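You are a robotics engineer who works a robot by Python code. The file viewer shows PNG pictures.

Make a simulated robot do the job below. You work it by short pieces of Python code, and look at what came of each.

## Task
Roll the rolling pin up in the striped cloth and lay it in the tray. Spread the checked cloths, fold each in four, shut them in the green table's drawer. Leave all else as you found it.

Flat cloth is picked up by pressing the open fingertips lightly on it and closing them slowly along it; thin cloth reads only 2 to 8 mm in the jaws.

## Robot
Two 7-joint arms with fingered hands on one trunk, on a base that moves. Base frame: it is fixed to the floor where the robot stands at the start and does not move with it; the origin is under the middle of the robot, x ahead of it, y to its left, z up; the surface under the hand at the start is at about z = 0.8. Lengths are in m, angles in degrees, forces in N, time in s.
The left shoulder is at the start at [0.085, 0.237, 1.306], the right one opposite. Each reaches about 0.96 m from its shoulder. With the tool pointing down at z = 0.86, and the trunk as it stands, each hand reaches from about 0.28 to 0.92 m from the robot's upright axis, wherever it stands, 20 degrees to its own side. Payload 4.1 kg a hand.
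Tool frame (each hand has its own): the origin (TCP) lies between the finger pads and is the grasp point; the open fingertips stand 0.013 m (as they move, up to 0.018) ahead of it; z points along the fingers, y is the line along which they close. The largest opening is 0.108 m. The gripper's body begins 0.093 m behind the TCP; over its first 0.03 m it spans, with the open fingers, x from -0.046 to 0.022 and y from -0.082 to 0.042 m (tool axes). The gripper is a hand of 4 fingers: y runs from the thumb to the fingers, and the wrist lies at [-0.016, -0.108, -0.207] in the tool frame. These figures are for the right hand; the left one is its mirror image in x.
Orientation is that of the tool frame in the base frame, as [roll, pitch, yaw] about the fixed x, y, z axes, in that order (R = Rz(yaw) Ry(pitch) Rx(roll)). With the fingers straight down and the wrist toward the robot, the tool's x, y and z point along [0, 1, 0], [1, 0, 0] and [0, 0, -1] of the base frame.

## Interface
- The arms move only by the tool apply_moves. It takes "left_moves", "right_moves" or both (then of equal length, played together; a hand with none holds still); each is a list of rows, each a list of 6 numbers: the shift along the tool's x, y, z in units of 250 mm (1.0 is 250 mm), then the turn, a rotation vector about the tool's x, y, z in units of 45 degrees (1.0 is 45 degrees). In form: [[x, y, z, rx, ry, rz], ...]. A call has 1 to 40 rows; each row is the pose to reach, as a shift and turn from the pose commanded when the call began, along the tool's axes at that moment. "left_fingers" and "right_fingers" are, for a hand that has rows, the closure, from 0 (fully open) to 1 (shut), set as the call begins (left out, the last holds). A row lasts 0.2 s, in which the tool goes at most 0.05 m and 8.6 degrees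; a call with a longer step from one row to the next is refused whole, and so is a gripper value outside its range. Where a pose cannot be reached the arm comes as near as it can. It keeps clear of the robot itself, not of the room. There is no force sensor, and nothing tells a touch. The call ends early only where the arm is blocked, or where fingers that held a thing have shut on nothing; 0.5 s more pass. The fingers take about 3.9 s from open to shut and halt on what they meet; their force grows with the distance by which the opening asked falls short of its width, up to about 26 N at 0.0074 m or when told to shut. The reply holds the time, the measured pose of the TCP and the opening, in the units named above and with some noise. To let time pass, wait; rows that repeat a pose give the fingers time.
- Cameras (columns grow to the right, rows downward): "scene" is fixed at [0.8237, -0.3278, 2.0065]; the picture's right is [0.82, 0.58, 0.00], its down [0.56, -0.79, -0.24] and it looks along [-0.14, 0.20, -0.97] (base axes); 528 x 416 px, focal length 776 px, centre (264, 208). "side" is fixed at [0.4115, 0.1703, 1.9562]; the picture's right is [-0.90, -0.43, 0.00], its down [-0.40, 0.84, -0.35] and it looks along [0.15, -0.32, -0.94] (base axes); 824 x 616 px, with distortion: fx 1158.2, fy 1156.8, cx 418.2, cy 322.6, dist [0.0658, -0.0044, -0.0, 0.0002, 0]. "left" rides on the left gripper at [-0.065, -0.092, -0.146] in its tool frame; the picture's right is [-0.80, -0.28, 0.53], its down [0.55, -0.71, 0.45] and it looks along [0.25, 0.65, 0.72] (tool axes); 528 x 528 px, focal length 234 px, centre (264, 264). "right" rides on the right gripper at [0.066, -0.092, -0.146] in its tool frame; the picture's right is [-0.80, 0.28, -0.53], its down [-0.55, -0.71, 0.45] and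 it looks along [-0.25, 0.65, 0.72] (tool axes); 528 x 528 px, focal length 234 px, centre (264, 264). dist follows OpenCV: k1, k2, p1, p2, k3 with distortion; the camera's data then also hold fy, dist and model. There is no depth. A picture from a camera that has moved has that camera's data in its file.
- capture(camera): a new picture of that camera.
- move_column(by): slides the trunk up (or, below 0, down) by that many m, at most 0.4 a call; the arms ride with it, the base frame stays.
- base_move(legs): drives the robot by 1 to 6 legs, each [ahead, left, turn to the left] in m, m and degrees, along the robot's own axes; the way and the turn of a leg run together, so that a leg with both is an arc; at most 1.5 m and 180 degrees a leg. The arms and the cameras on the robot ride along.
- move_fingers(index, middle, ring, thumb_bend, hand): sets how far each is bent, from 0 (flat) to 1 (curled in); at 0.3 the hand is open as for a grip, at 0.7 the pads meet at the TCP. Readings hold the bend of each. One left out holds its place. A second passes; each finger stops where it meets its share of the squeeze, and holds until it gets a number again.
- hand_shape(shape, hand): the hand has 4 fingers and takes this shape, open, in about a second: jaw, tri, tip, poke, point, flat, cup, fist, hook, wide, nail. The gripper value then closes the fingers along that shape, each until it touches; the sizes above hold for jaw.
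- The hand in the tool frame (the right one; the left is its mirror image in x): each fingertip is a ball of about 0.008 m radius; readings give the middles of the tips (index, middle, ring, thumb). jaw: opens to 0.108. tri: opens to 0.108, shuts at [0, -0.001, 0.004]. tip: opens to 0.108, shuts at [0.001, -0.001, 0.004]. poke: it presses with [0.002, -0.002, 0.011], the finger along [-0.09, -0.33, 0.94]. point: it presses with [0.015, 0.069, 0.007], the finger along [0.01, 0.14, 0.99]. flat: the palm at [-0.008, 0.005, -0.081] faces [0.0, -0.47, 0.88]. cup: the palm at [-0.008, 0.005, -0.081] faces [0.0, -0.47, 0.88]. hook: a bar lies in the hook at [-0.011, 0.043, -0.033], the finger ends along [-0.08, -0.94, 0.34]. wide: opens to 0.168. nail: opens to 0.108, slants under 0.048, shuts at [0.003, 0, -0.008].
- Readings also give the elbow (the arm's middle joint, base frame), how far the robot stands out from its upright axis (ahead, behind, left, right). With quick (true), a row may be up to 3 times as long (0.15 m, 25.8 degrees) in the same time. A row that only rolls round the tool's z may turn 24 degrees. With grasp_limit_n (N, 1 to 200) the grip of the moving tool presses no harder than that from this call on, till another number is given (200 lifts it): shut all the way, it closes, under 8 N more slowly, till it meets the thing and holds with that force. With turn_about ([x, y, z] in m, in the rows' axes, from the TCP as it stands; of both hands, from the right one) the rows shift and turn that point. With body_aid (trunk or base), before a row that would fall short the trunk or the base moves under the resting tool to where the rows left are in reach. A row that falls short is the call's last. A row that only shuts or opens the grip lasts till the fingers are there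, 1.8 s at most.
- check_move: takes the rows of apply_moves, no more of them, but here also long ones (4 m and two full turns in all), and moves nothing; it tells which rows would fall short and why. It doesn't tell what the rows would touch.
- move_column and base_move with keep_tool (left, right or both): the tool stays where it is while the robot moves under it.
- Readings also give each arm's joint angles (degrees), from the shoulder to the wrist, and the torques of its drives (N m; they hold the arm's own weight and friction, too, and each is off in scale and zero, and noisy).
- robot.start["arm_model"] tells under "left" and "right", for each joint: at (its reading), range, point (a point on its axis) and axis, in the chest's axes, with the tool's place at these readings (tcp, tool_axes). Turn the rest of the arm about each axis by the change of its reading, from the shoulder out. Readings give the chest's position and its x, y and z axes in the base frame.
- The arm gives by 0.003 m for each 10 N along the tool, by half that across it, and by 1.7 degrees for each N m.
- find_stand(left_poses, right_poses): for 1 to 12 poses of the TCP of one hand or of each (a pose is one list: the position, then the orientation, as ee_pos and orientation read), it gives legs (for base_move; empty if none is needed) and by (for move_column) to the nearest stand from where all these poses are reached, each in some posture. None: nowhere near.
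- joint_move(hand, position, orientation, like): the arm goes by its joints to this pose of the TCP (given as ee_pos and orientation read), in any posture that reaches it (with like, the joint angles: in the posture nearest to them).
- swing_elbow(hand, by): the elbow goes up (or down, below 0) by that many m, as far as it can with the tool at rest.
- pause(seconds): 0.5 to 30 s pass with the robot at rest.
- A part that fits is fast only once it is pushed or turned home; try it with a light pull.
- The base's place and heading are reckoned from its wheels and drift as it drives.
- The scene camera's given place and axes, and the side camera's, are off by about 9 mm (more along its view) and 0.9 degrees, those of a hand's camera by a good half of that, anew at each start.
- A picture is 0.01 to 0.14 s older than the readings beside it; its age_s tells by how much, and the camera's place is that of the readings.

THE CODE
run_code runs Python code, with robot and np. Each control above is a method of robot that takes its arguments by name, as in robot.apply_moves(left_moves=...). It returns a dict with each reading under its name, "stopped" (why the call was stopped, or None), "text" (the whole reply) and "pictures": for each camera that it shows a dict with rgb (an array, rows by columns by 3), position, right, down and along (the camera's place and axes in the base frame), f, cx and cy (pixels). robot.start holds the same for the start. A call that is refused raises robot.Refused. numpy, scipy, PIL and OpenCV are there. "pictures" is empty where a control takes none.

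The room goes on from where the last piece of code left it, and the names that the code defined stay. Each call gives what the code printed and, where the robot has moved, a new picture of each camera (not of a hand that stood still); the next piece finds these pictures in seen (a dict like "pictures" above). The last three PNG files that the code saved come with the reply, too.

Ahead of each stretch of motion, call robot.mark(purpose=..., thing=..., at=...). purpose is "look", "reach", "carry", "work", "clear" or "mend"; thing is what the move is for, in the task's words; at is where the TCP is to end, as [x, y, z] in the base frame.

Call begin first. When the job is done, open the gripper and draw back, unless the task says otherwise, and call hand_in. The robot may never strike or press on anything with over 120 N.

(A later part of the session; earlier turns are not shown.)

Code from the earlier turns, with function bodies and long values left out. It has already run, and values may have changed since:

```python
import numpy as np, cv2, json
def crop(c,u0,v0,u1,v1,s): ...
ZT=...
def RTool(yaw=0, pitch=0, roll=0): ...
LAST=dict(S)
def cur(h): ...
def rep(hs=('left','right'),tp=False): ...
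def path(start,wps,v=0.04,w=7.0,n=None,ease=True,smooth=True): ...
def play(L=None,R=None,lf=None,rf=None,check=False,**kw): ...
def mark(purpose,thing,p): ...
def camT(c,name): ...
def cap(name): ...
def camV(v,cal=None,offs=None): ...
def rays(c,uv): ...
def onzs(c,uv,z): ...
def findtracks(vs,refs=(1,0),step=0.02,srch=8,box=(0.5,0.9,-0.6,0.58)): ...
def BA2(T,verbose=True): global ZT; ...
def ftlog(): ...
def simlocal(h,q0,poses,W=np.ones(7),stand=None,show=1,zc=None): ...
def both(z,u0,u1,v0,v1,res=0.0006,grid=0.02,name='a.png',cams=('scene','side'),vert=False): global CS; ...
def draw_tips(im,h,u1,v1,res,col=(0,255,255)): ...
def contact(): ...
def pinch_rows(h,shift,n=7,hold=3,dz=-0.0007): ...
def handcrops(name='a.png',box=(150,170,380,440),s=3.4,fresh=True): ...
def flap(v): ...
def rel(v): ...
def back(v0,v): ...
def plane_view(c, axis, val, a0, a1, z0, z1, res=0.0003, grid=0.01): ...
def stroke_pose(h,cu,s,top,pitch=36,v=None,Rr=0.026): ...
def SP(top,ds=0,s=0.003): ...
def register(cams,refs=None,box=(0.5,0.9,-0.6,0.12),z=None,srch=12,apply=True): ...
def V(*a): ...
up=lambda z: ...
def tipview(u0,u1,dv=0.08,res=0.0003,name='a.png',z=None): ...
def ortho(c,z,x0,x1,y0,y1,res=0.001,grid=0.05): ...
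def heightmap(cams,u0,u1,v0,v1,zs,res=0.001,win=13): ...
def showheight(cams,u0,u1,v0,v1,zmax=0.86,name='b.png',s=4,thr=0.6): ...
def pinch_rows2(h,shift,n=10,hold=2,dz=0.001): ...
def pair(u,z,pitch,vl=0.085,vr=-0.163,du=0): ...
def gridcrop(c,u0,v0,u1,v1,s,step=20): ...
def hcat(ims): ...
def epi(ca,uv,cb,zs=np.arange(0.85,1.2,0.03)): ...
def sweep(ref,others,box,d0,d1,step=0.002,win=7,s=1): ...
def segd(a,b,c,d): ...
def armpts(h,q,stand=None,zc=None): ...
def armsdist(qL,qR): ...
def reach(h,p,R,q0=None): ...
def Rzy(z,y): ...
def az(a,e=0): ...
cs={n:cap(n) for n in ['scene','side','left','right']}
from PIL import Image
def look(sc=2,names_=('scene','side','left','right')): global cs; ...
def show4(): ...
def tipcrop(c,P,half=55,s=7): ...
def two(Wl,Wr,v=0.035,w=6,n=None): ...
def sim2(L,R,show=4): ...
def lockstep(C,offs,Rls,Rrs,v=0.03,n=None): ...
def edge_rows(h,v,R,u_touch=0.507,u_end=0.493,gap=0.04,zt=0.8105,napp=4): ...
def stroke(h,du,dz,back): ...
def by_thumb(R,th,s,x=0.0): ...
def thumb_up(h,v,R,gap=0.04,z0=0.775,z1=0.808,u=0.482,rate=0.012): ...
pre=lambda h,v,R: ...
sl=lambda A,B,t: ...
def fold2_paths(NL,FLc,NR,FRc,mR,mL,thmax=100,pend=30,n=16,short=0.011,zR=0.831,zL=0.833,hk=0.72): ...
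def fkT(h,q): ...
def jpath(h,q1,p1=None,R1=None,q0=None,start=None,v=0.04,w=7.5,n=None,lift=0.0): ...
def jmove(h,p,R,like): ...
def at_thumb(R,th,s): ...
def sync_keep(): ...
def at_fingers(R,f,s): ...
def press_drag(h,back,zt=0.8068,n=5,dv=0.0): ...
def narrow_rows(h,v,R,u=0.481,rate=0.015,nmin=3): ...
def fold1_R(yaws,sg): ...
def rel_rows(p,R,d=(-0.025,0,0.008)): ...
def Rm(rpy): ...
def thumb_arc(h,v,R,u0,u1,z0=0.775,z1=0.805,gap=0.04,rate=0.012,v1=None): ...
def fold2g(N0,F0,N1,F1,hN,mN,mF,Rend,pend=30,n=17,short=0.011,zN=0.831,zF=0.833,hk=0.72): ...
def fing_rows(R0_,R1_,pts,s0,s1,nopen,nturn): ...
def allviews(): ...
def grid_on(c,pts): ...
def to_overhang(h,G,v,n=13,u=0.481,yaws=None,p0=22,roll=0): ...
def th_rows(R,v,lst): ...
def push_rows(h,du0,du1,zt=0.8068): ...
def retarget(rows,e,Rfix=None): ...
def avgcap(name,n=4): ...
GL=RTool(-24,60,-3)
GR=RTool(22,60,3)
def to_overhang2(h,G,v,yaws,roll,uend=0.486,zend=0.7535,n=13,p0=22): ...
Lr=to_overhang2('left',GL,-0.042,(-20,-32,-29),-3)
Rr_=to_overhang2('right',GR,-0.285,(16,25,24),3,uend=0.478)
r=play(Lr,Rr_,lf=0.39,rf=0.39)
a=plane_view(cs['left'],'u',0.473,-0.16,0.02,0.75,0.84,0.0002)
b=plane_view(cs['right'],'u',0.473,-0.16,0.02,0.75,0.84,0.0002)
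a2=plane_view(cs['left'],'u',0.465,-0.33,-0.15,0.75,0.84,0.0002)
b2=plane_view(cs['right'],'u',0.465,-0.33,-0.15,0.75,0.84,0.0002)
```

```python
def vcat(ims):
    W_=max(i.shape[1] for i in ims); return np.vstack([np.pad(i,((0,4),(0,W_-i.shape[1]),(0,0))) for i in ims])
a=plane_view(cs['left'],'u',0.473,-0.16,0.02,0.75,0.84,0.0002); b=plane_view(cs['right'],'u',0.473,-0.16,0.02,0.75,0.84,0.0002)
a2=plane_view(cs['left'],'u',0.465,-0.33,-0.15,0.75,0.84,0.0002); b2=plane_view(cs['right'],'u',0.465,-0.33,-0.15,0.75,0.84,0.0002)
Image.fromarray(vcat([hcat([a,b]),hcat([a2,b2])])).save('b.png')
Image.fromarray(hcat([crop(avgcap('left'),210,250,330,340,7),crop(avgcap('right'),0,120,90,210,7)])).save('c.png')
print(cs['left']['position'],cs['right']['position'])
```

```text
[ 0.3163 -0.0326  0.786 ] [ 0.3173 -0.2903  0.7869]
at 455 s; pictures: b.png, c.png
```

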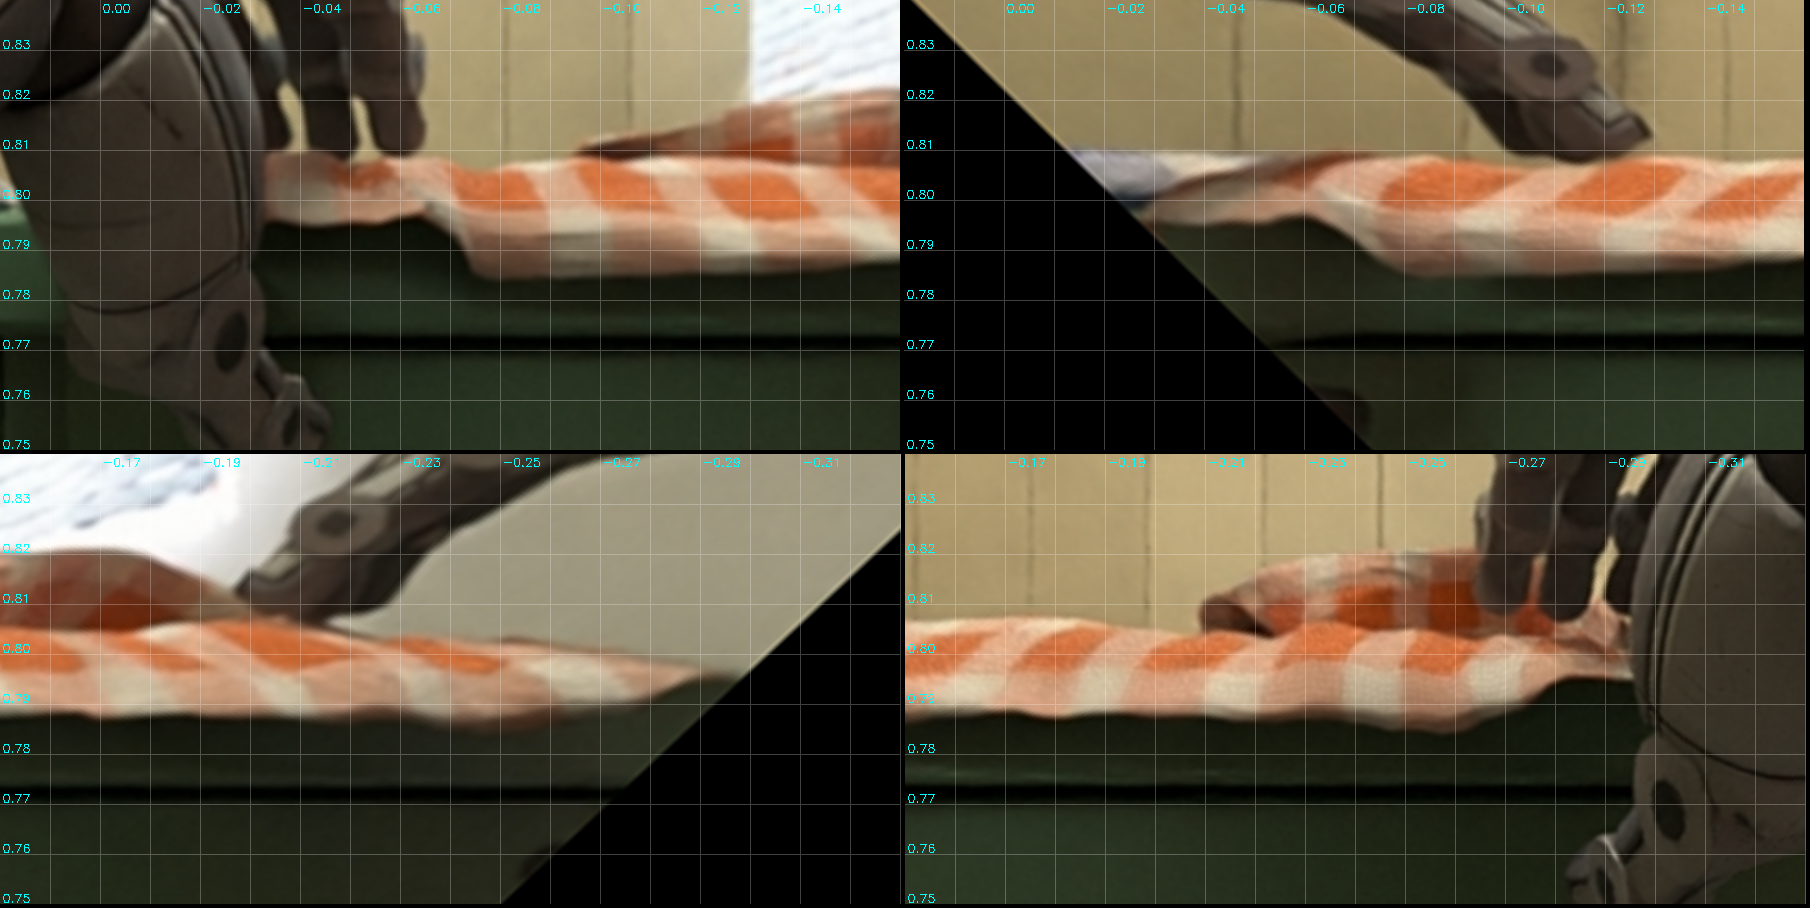

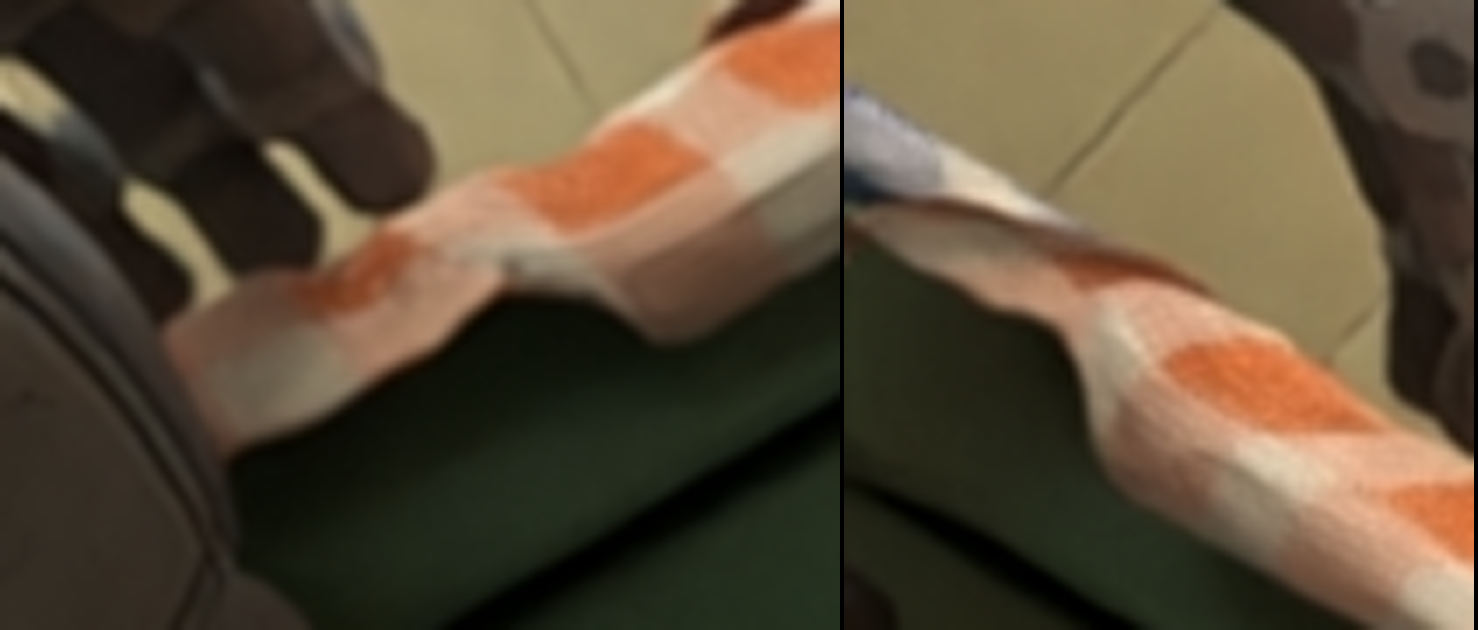

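```python
Lr=thumb_arc('left',-0.0415,GL,0.4785,0.478,z0=0.754,z1=0.808,gap=0.066,rate=0.0115)
Rr_=thumb_arc('right',-0.2845,GR,0.4785,0.478,z0=0.754,z1=0.808,gap=0.065,rate=0.0115)
print(len(Lr),len(Rr_))
mark('reach','orange checked cloth',Lr[-1][0])
r=play(Lr,Rr_,lf=1,rf=1,grasp_limit_n=7); print(r['stopped']); rep(tp=True)
look()
Image.fromarray(np.hstack([cv2.resize(cs[k]['rgb'],None,fx=1.7,fy=1.7,interpolation=cv2.INTER_CUBIC) for k in ('left','right')])).save('c.png')
both(ZT,0.44,0.62,-0.36,0.06,res=0.0005,grid=0.02,name='b.png')
```

```text
18 18
None
t 459.3 stand [-0.026 -0.135  0.337] chest z 1.3004
left p [ 0.4779 -0.0424  0.8147] err mm [-0.5 -0.9  0. ] deg [0. 0. 0.] gap 0.0 bend [0.7, 0.71, 0.72, 0.7] elb [-0.042  0.101  0.925]
   q [-17.0, 1.6, -19.3, 88.6, -30.1, 27.2, 27.0] tq [3.68, -2.43, -0.3, 8.71, -0.53, 1.13, 0.14]
   tips [[-0.0081, 0.0005, 0.0041], [0.0101, 0.0014, 0.0049], [0.0272, 0.0006, 0.0007], [0.0005, -0.0107, 0.0038]] z [0.8133 0.8132 0.8142 0.8035]
right p [ 0.478  -0.2848  0.8151] err mm [-0.4 -0.3  0.4] deg [-0.   0.  -0.1] gap 0.0 bend [0.7, 0.71, 0.72, 0.7] elb [-0.046 -0.385  0.926]
   q [-18.2, 3.0, -12.2, 88.8, -33.9, 30.7, 33.6] tq [1.79, -1.26, 0.83, 6.67, -0.58, 1.16, -0.06]
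   tips [[0.0097, 0.0004, 0.004], [-0.0092, 0.0023, 0.0052], [-0.0273, 0.0019, 0.0005], [0.0008, -0.0097, 0.0036]] z [0.8137 0.8143 0.8158 0.8049]
at 459 s; pictures: scene, right, left, side, c.png, b.png
```

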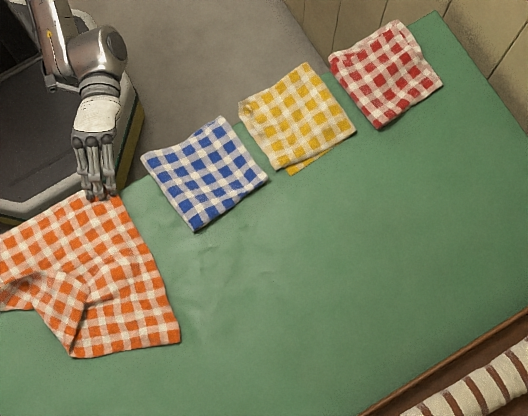

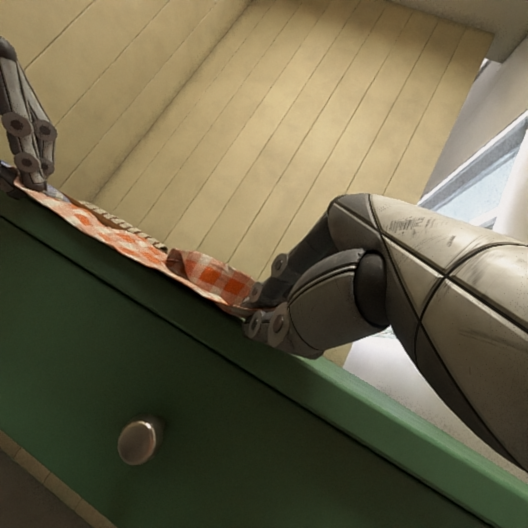

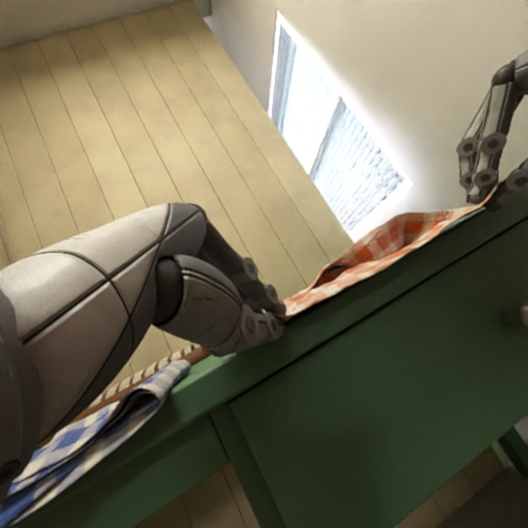

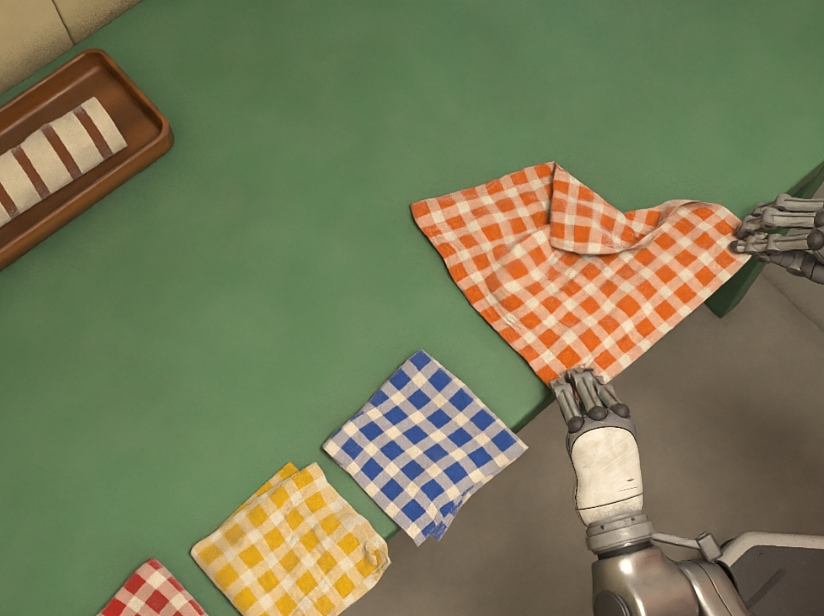

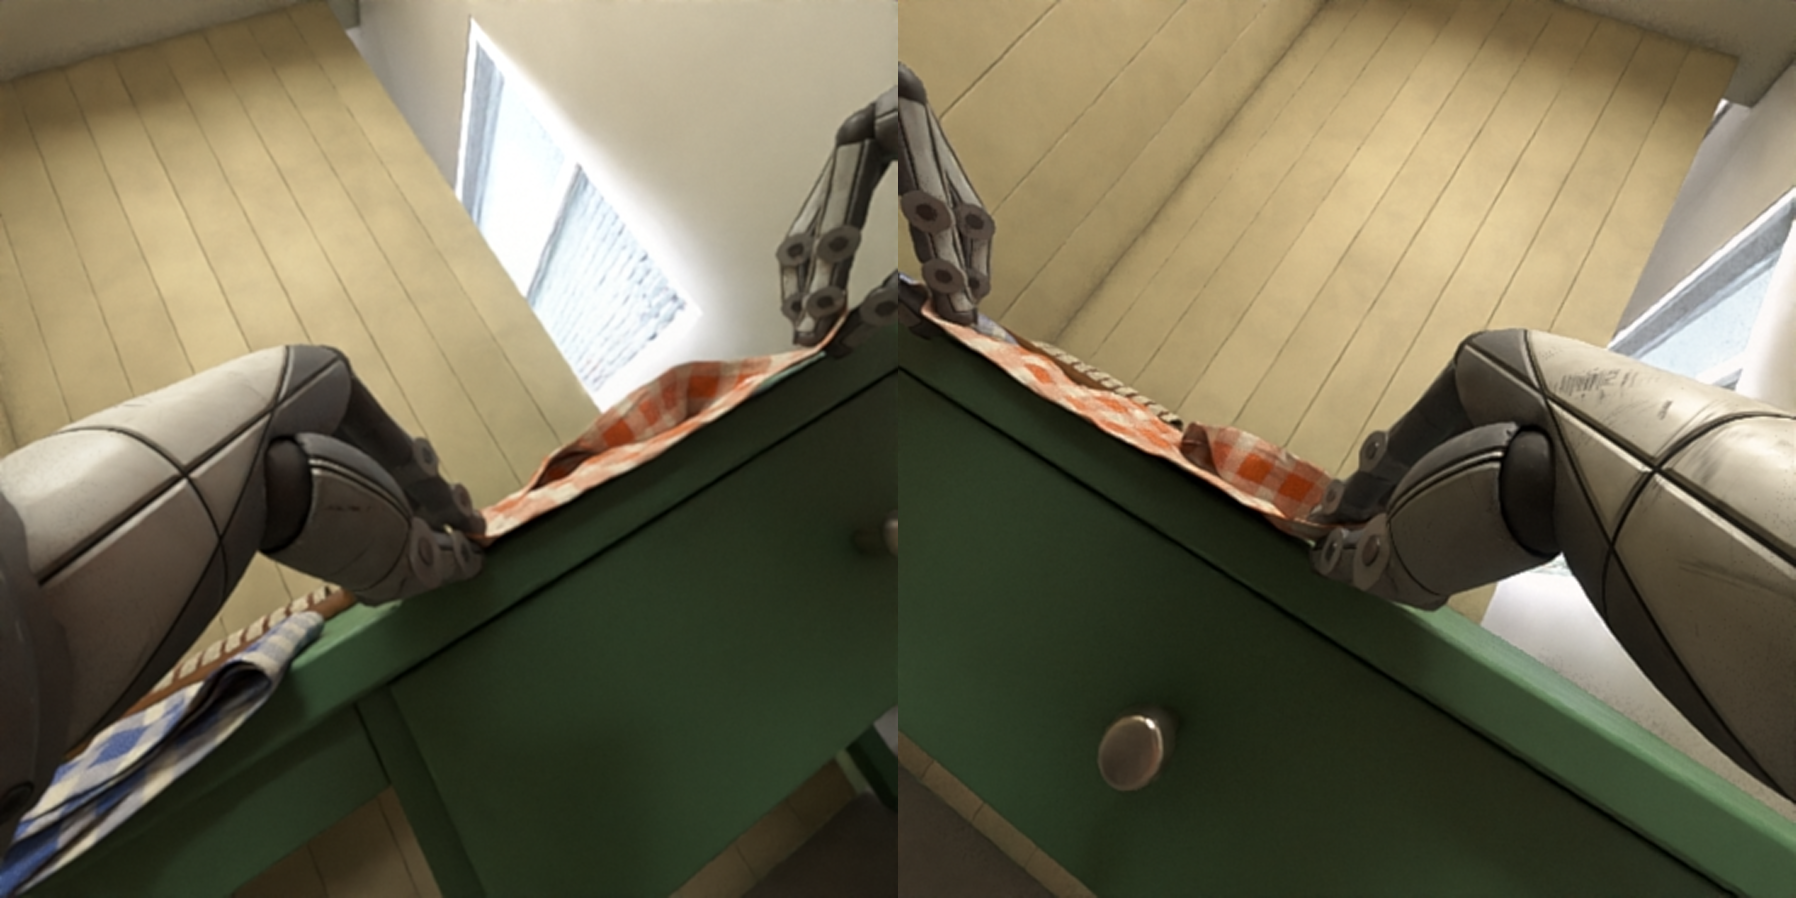

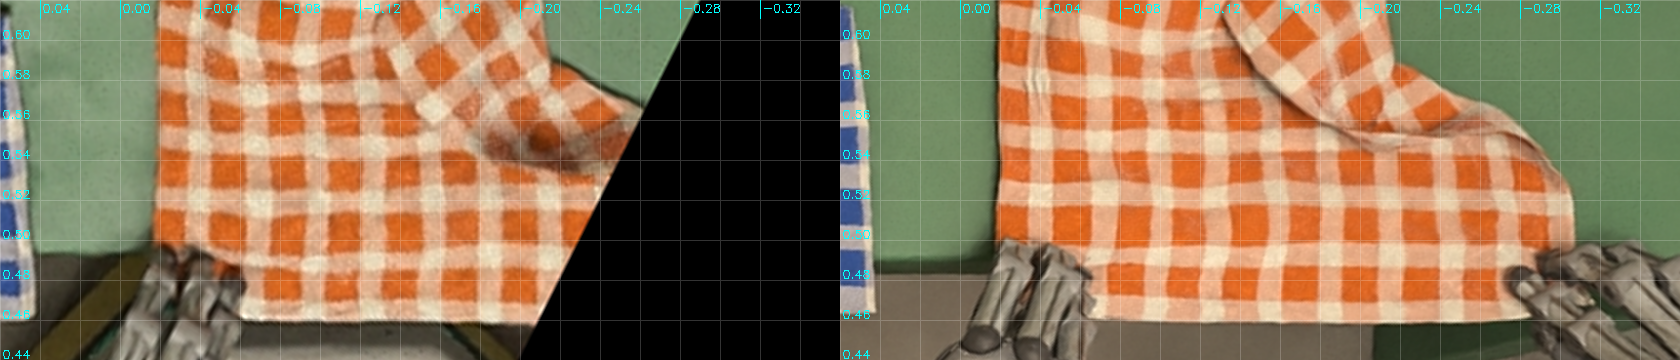

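```python
HL=RTool(0,8,-14); HR=RTool(0,8,22)
pl,Rl=cur('left'); pr,Rr0=cur('right'); c0=(pl+pr)/2; o0=(pl-pr)/2; print(c0,o0)
vc=-0.160
C=[c0,V(0.485,vc-0.002,0.87),V(0.52,vc,0.98),V(0.54,vc,1.08),V(0.51,vc,1.125)]
ts=[0,.12,.5,.9,1]; hs_=[o0[1],0.1205,0.1195,0.1195,0.120]
offs=[o0]+[V(0,h_,0) for h_ in hs_[1:]]
Lr,Rr_=lockstep(C,offs,[sl(Rl,HL,t) for t in ts],[sl(Rr0,HR,t) for t in ts],v=0.03)
print(len(Lr))
pts=[(0.478,1.075),(0.468,1.018),(0.52,0.95),(0.63,0.87),(0.71,0.834),(0.739,0.823)]
pit=[8,0,-5,-8,-8,-3,0]; rl=[-14,-22,-24,-20,-16,-14,-14]
C2=[C[-1]]+[V(u,vc,z) for u,z in pts]
L2,R2=lockstep(C2,[V(0,0.120,0)]*7,[RTool(0,p_,r_) for p_,r_ in zip(pit,rl)],[RTool(0,p_,22) for p_ in pit],v=0.03)
sim2(Lr+L2,Rr_+R2,show=3)
r=play(Lr,Rr_,check=True)
```

```text
[ 0.4784 -0.163   0.8147] [-0.      0.1215  0.    ]
13
0 [ 0.48  -0.042  0.83 ] err 0.000 [-17   3 -20  93 -31  22  30] elb [-0.046  0.108  0.925]
3 [ 0.496 -0.041  0.912] err 0.000 [-11  15 -32 113 -33 -15  47] elb [-0.012  0.189  0.929]
6 [ 0.523 -0.041  0.992] err 0.000 [  7  25 -40 129 -14 -57  51] elb [0.113 0.248 0.951]
9 [ 0.54  -0.041  1.075] err 0.000 [ 27  23 -33 135   8 -95  54] elb [0.249 0.221 0.995]
12 [ 0.51  -0.04   1.125] err 0.000 [  35   20  -29  140   17 -114   59] elb [0.297 0.195 1.021]
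15 [ 0.474 -0.04   1.061] err 0.000 [  23   18  -26  141   22 -109   59] elb [0.228 0.197 0.974]
18 [ 0.488 -0.04   0.98 ] err 0.000 [ 18  18 -28 132  21 -99  56] elb [0.19  0.203 0.958]
21 [ 0.554 -0.04   0.92 ] err 0.000 [ 22  18 -29 115  20 -89  51] elb [0.215 0.197 0.968]
24 [ 0.628 -0.04   0.871] err 0.000 [ 28  16 -30  95  21 -78  47] elb [0.256 0.181 0.986]
27 [ 0.708 -0.04   0.835] err 0.000 [ 35  14 -32  75  19 -63  43] elb [0.297 0.154 1.011]
29 [ 0.739 -0.04   0.823] err 0.000 [ 38  12 -32  66  19 -55  42] elb [0.311 0.141 1.021]
0 [ 0.48  -0.284  0.83 ] err 0.000 [-18   4 -14  93 -35  26  37] elb [-0.05  -0.394  0.927]
3 [ 0.496 -0.281  0.912] err 0.000 [-13  22 -28 113 -37 -10  60] elb [-0.016 -0.505  0.944]
6 [ 0.523 -0.279  0.992] err 0.000 [  7  41 -40 129 -13 -47  67] elb [ 0.113 -0.609  1.003]
9 [ 0.54  -0.279  1.075] err 0.000 [ 27  48 -37 138  20 -74  73] elb [ 0.228 -0.631  1.078]
12 [ 0.51  -0.28   1.125] err 0.006 [ 33  51 -33 144  35 -87  79] elb [ 0.259 -0.639  1.116]
15 [ 0.474 -0.28   1.061] err 0.008 [ 27  50 -35 144  36 -87  80] elb [ 0.23  -0.641  1.09 ]
18 [ 0.488 -0.28   0.98 ] err 0.000 [ 23  47 -39 135  33 -80  76] elb [ 0.209 -0.63   1.063]
21 [ 0.554 -0.28   0.92 ] err 0.000 [ 26  43 -42 118  34 -71  69] elb [ 0.231 -0.604  1.051]
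24 [ 0.628 -0.28   0.871] err 0.000 [ 31  37 -44 100  37 -62  61] elb [ 0.267 -0.568  1.049]
27 [ 0.708 -0.28   0.835] err 0.000 [ 37  31 -45  80  37 -49  53] elb [ 0.304 -0.523  1.051]
29 [ 0.739 -0.28   0.823] err 0.000 [ 40  28 -46  71  37 -43  50] elb [ 0.318 -0.502  1.053]
min arm dist 0.27
every row is in reach
left fingertips at the last pose, as now bent (base frame): [[0.448, -0.253, 1.123], [0.455, -0.238, 1.118], [0.461, -0.221, 1.118], [0.44, -0.241, 1.12]]
right fingertips at the last pose, as now bent (base frame): [[0.361, -0.456, 1.125], [0.357, -0.472, 1.118], [0.349, -0.489, 1.116], [0.349, -0.459, 1.121]]
at 459 s; pictures: scene, side
```

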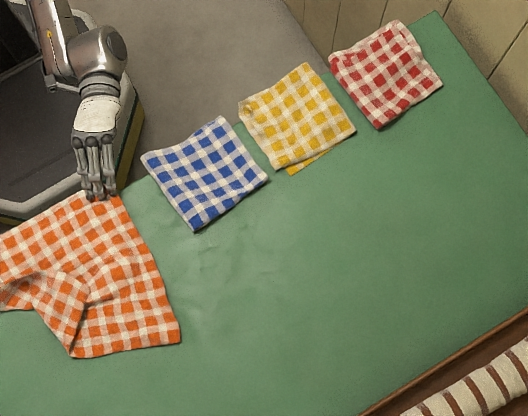

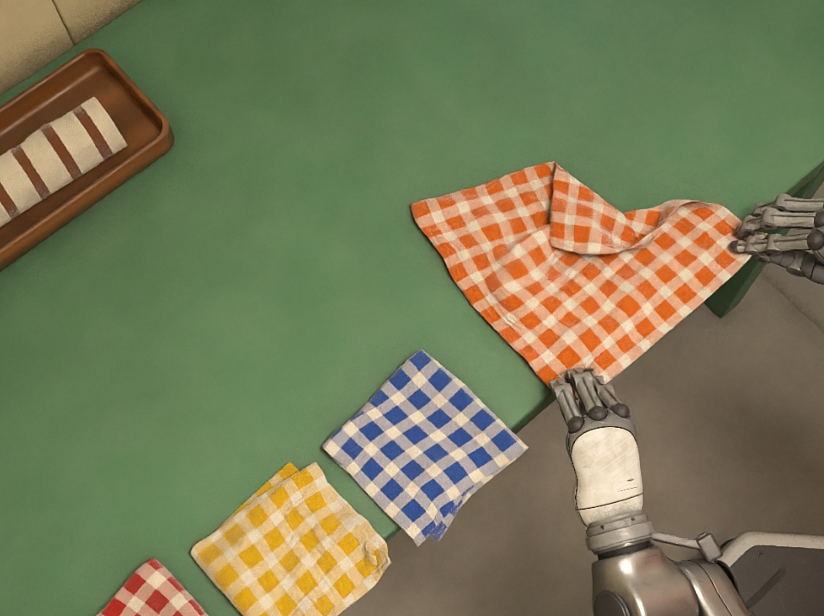

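```python
import io,contextlib
def quiet(fn,*a,**k):
    b=io.StringIO()
    with contextlib.redirect_stdout(b): o=fn(*a,**k)
    return o,b.getvalue()
def liftlay(rr,yr,ptop,vc=-0.160,hs=0.120,rl=[-14,-22,-24,-20,-16,-14,-14],pit=None):
    HL=RTool(0,8,-14); HR=RTool(yr,ptop,rr)
    C=[c0,V(0.485,vc-0.002,0.87),V(0.52,vc,0.98),V(0.54,vc,1.08),V(0.51,vc,1.125)]
    offs=[o0]+[V(0,h_,0) for h_ in (0.1205,0.1195,0.1195,hs)]
    L1,R1=lockstep(C,offs,[sl(Rl,HL,t) for t in ts],[sl(Rr0,HR,t) for t in ts],v=0.03)
    C2=[C[-1]]+[V(u,vc,z) for u,z in pts]
    p0=[8,0,-5,-8,-8,-3,0]; pr_=[ptop,ptop-8,ptop-12,min(-6,ptop-16),-8,-3,0] if pit is None else pit
    L2,R2=lockstep(C2,[V(0,hs,0)]*7,[RTool(0,p_,r_) for p_,r_ in zip(p0,rl)],[RTool(yr,p_,rr) for p_ in pr_],v=0.03)
    return L1,R1,L2,R2
for rr,yr,pt in [(22,0,8),(18,0,8),(14,0,8),(18,0,14),(14,0,14),(18,-8,10),(22,-10,8),(16,-6,12)]:
    L1,R1,L2,R2=liftlay(rr,yr,pt)
    o,txt=quiet(simlocal,'right',LAST['right_joint angles'],R1+R2,show=1)
    el=[float(l.split('elb [')[1].split()[1]) for l in txt.strip().split('\n')]; er=[float(l.split('err ')[1].split()[0]) for l in txt.strip().split('\n')]
    r,t2=quiet(play,L1+L2,R1+R2,check=True)
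    print(rr,yr,pt,'min elb v',min(el),'max err',max(er),'q6 min',round(min(a[0][5] for a in o)),'|',t2[:230].replace('\n',' '))
print([ (j['range']) for j in robot.start['arm_model']['right']['joints']] if 'joints' in robot.start['arm_model']['right'] else robot.start['arm_model']['right'])
```

```text
22 0 8 min elb v -0.641 max err 0.015 q6 min -88 | every row is in reach left fingertips at the last pose, as now bent (base frame): [[0.659, -0.343, 0.821], [0.665, -0.327, 0.816], [0.671, -0.31, 0.816], [0.651, -0.331, 0.819]] right fingertips at the last pose, as now bent (base
18 0 8 min elb v -0.619 max err 0.014 q6 min -95 | right hand would fall short: row 15 (row 15: joint 4, 6 at its end (1 is at the shoulder); short by 0.01 m and 1.0 degrees; another posture of the arm reaches the last pose; with body_aid the robot looks for a place from which the
14 0 8 min elb v -0.602 max err 0.01 q6 min -103 | right hand would fall short: row 15 (row 15: joint 4, 6 at its end (1 is at the shoulder); short by 0.02 m and 3.0 degrees; another posture of the arm reaches the last pose; with body_aid the robot looks for a place from which the
18 0 14 min elb v -0.612 max err 0.025 q6 min -94 | right hand would fall short: row 15 (row 15: joint 4, 6 at its end (1 is at the shoulder); short by 0.01 m and 1.0 degrees; another posture of the arm reaches the last pose; with body_aid the robot looks for a place from which the
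14 0 14 min elb v -0.596 max err 0.021 q6 min -101 | right hand would fall short: row 15 (row 15: joint 4, 6 at its end (1 is at the shoulder); short by 0.02 m and 3.0 degrees; another posture of the arm reaches the last pose; with body_aid the robot looks for a place from which the
18 -8 10 min elb v -0.57 max err 0.013 q6 min -110 | right hand would fall short: row 14, 15 (row 14: joint 4, 6 at its end (1 is at the shoulder); short by 0.009 m and 1.0 degrees; another posture of the arm reaches the last pose; with body_aid the robot looks for a place from whic
22 -10 8 min elb v -0.573 max err 0.014 q6 min -107 | right hand would fall short: row 14, 15 (row 14: joint 4, 6 at its end (1 is at the shoulder); short by 0.009 m and 1.0 degrees; another posture of the arm reaches the last pose; with body_aid the robot looks for a place from whic
16 -6 12 min elb v -0.572 max err 0.015 q6 min -109 | right hand would fall short: row 15 (row 15: joint 4, 6 at its end (1 is at the shoulder); short by 0.03 m and 4.0 degrees; another posture of the arm reaches the last pose; with body_aid the robot looks for a place from which the
{'at': [7.72, 7.39, 8.8, 143.78, 10.45, -114.61, 2.19], 'range': [[-66.0, 170.0], [-23.0, 147.0], [-147.0, 147.0], [2.0, 144.0], [-164.0, 164.0], [-115.0, 115.0], [-172.0, 172.0]], 'point': [[0.0678, -0.1657, -0.0006], [0.0708, -0.2392, -0.0004], [0.0862, -0.2537, -0.1133], [0.153, -0.291, -0.3721], [0.2305, -0.2925, -0.2936], [0.3385, -0.3497, -0.0944], [0.3718, -0.3497, -0.1382]], 'axis': [[-0.0005, -0.9553, 0.2955], [-0.9907, -0.0397, -0.1299], [0.134, -0.1259, -0.983], [-0.1292, -0.9856, 0.1086], [0.4725, 0.0351, 0.8806], [0.031, -0.9993, 0.0232], [0.604, 0.0002, -0.797]], 'slides': [False, False, False, False, False, False, False], 'tcp': [0.4473, -0.3335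, -0.301], 'tool_axes': [[-0.0005, 1.0, -0.0001], [1.0, 0.0005, 0.0028], [0.0028, -0.0001, -1.0]]}
at 459 s; pictures: scene, side
```

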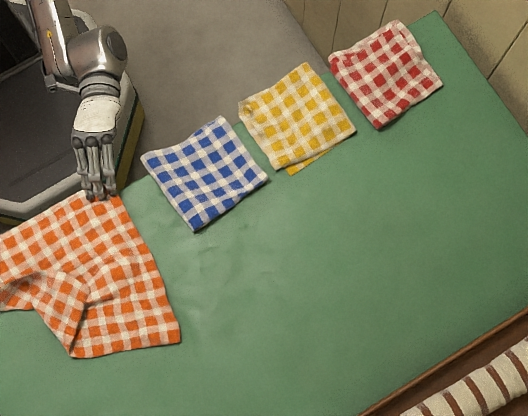

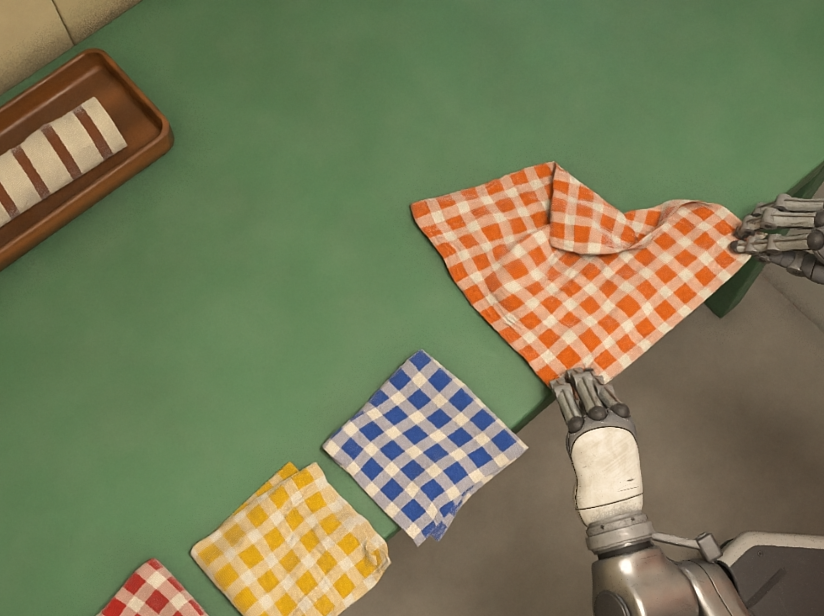

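```python
pts=[(0.484,1.072),(0.470,1.016),(0.52,0.95),(0.63,0.87),(0.71,0.834),(0.739,0.823)]
for rr,yr,pt,pit in [(22,-6,6,[6,-2,-6,-8,-8,-3,0]),(22,-8,6,[6,-2,-6,-8,-8,-3,0]),(24,-9,6,[6,-2,-6,-8,-8,-3,0]),(22,-8,3,[3,-4,-7,-8,-8,-3,0]),(26,-11,6,[6,-2,-6,-8,-8,-3,0]),(20,-5,4,[4,-3,-6,-8,-8,-3,0])]:
    L1,R1,L2,R2=liftlay(rr,yr,pt,pit=pit)
    o,txt=quiet(simlocal,'right',LAST['right_joint angles'],R1+R2,show=1)
    el=[float(l.split('elb [')[1].split()[1]) for l in txt.strip().split('\n')]; er=[float(l.split('err ')[1].split()[0]) for l in txt.strip().split('\n')]
    r,t2=quiet(play,L1+L2,R1+R2,check=True)
    print(rr,yr,pt,'min elb v',min(el),'max err',max(er),'q6 min',round(min(a[0][5] for a in o)),'q4 max',round(max(a[0][3] for a in o),1),'|',t2[:130].replace('\n',' '))
```

```text
22 -6 6 min elb v -0.598 max err 0.006 q6 min -99 q4 max 144.0 | every row is in reach left fingertips at the last pose, as now bent (base frame): [[0.659, -0.343, 0.821], [0.665, -0.327, 0.816],
22 -8 6 min elb v -0.586 max err 0.006 q6 min -103 q4 max 144.0 | every row is in reach left fingertips at the last pose, as now bent (base frame): [[0.659, -0.343, 0.821], [0.665, -0.327, 0.816],
24 -9 6 min elb v -0.586 max err 0.008 q6 min -102 q4 max 144.0 | every row is in reach left fingertips at the last pose, as now bent (base frame): [[0.659, -0.343, 0.821], [0.665, -0.327, 0.816],
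22 -8 3 min elb v -0.59 max err 0.001 q6 min -104 q4 max 144.0 | every row is in reach left fingertips at the last pose, as now bent (base frame): [[0.659, -0.343, 0.821], [0.665, -0.327, 0.816],
26 -11 6 min elb v -0.58 max err 0.009 q6 min -102 q4 max 144.0 | every row is in reach left fingertips at the last pose, as now bent (base frame): [[0.659, -0.343, 0.821], [0.665, -0.327, 0.816],
20 -5 4 min elb v -0.599 max err 0.001 q6 min -101 q4 max 144.0 | every row is in reach left fingertips at the last pose, as now bent (base frame): [[0.659, -0.343, 0.821], [0.665, -0.327, 0.816],
at 459 s; pictures: scene, side
```

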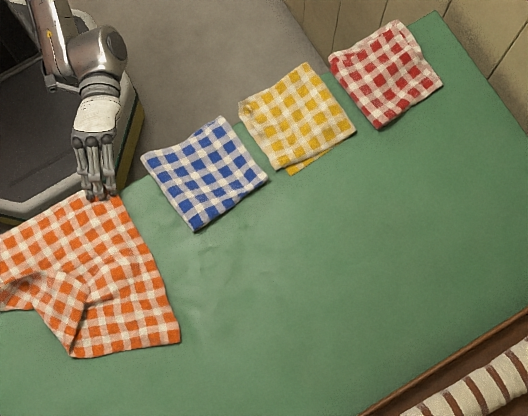

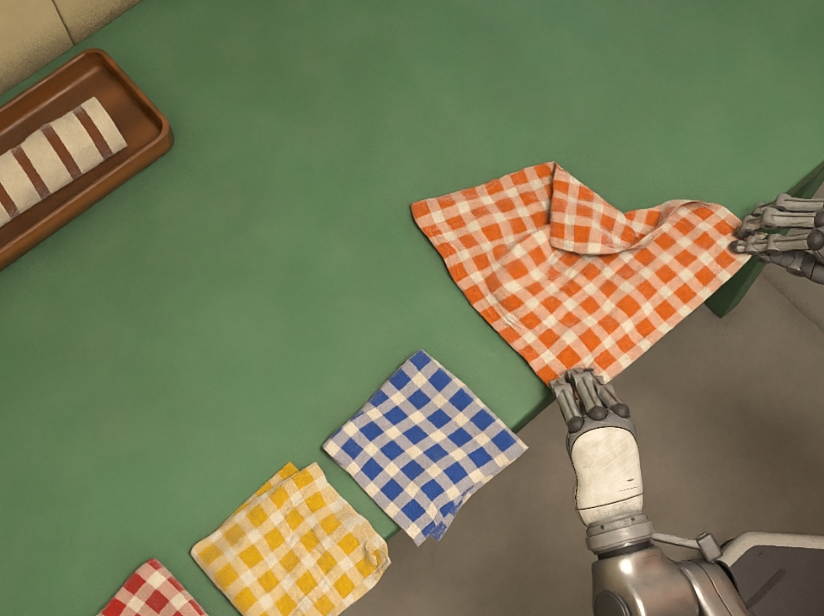

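```python
L1,R1,L2,R2=liftlay(22,-8,3,pit=[3,-4,-7,-8,-8,-3,0])
mark('carry','orange checked cloth',L1[-1][0])
r=play(L1,R1,lf=1,rf=1,grasp_limit_n=12); print(r['stopped']); rep(tp=True)
look()
Image.fromarray(np.hstack([cv2.resize(cs[k]['rgb'],None,fx=1.7,fy=1.7,interpolation=cv2.INTER_CUBIC) for k in ('left','right')])).save('c.png')
Image.fromarray(hcat([plane_view(cs[k],'u',0.51,-0.36,0.04,0.78,1.16,0.0006,0.02) for k in ('left','right')])).save('b.png')
```

```text
None
t 462.5 stand [-0.026 -0.135  0.337] chest z 1.3008
left p [ 0.5095 -0.0407  1.1251] err mm [-0.5 -0.7  0.1] deg [ 0.2 -0.2  0.3] gap 0.0 bend [0.7, 0.71, 0.72, 0.7] elb [0.295 0.182 1.014]
   q [34.6, 17.7, -28.8, 140.6, 14.6, -115.4, 56.6] tq [18.09, 2.14, 4.47, 3.25, -0.87, 0.92, 0.06]
   tips [[-0.0102, 0.0012, 0.0037], [0.0088, 0.0016, 0.0054], [0.0272, 0.0006, 0.0007], [-0.0003, -0.0095, 0.0037]] z [1.1241 1.1181 1.1181 1.1203]
right p [ 0.5095 -0.2808  1.125 ] err mm [-0.5 -0.8 -0. ] deg [ 0.2 -0.1  0.3] gap 0.0 bend [0.7, 0.71, 0.72, 0.7] elb [ 0.277 -0.53   1.029]
   q [30.7, 29.5, -21.2, 144.1, 28.4, -110.3, 70.5] tq [10.17, 4.07, 4.37, 2.8, -1.55, 0.94, -0.14]
   tips [[0.01, 0.0024, 0.0041], [-0.0098, 0.0019, 0.0043], [-0.0273, 0.0, 0.0], [0.0007, -0.0077, 0.0033]] z [1.1251 1.1174 1.1147 1.1218]
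at 463 s; pictures: scene, right, left, side, c.png, b.png
```

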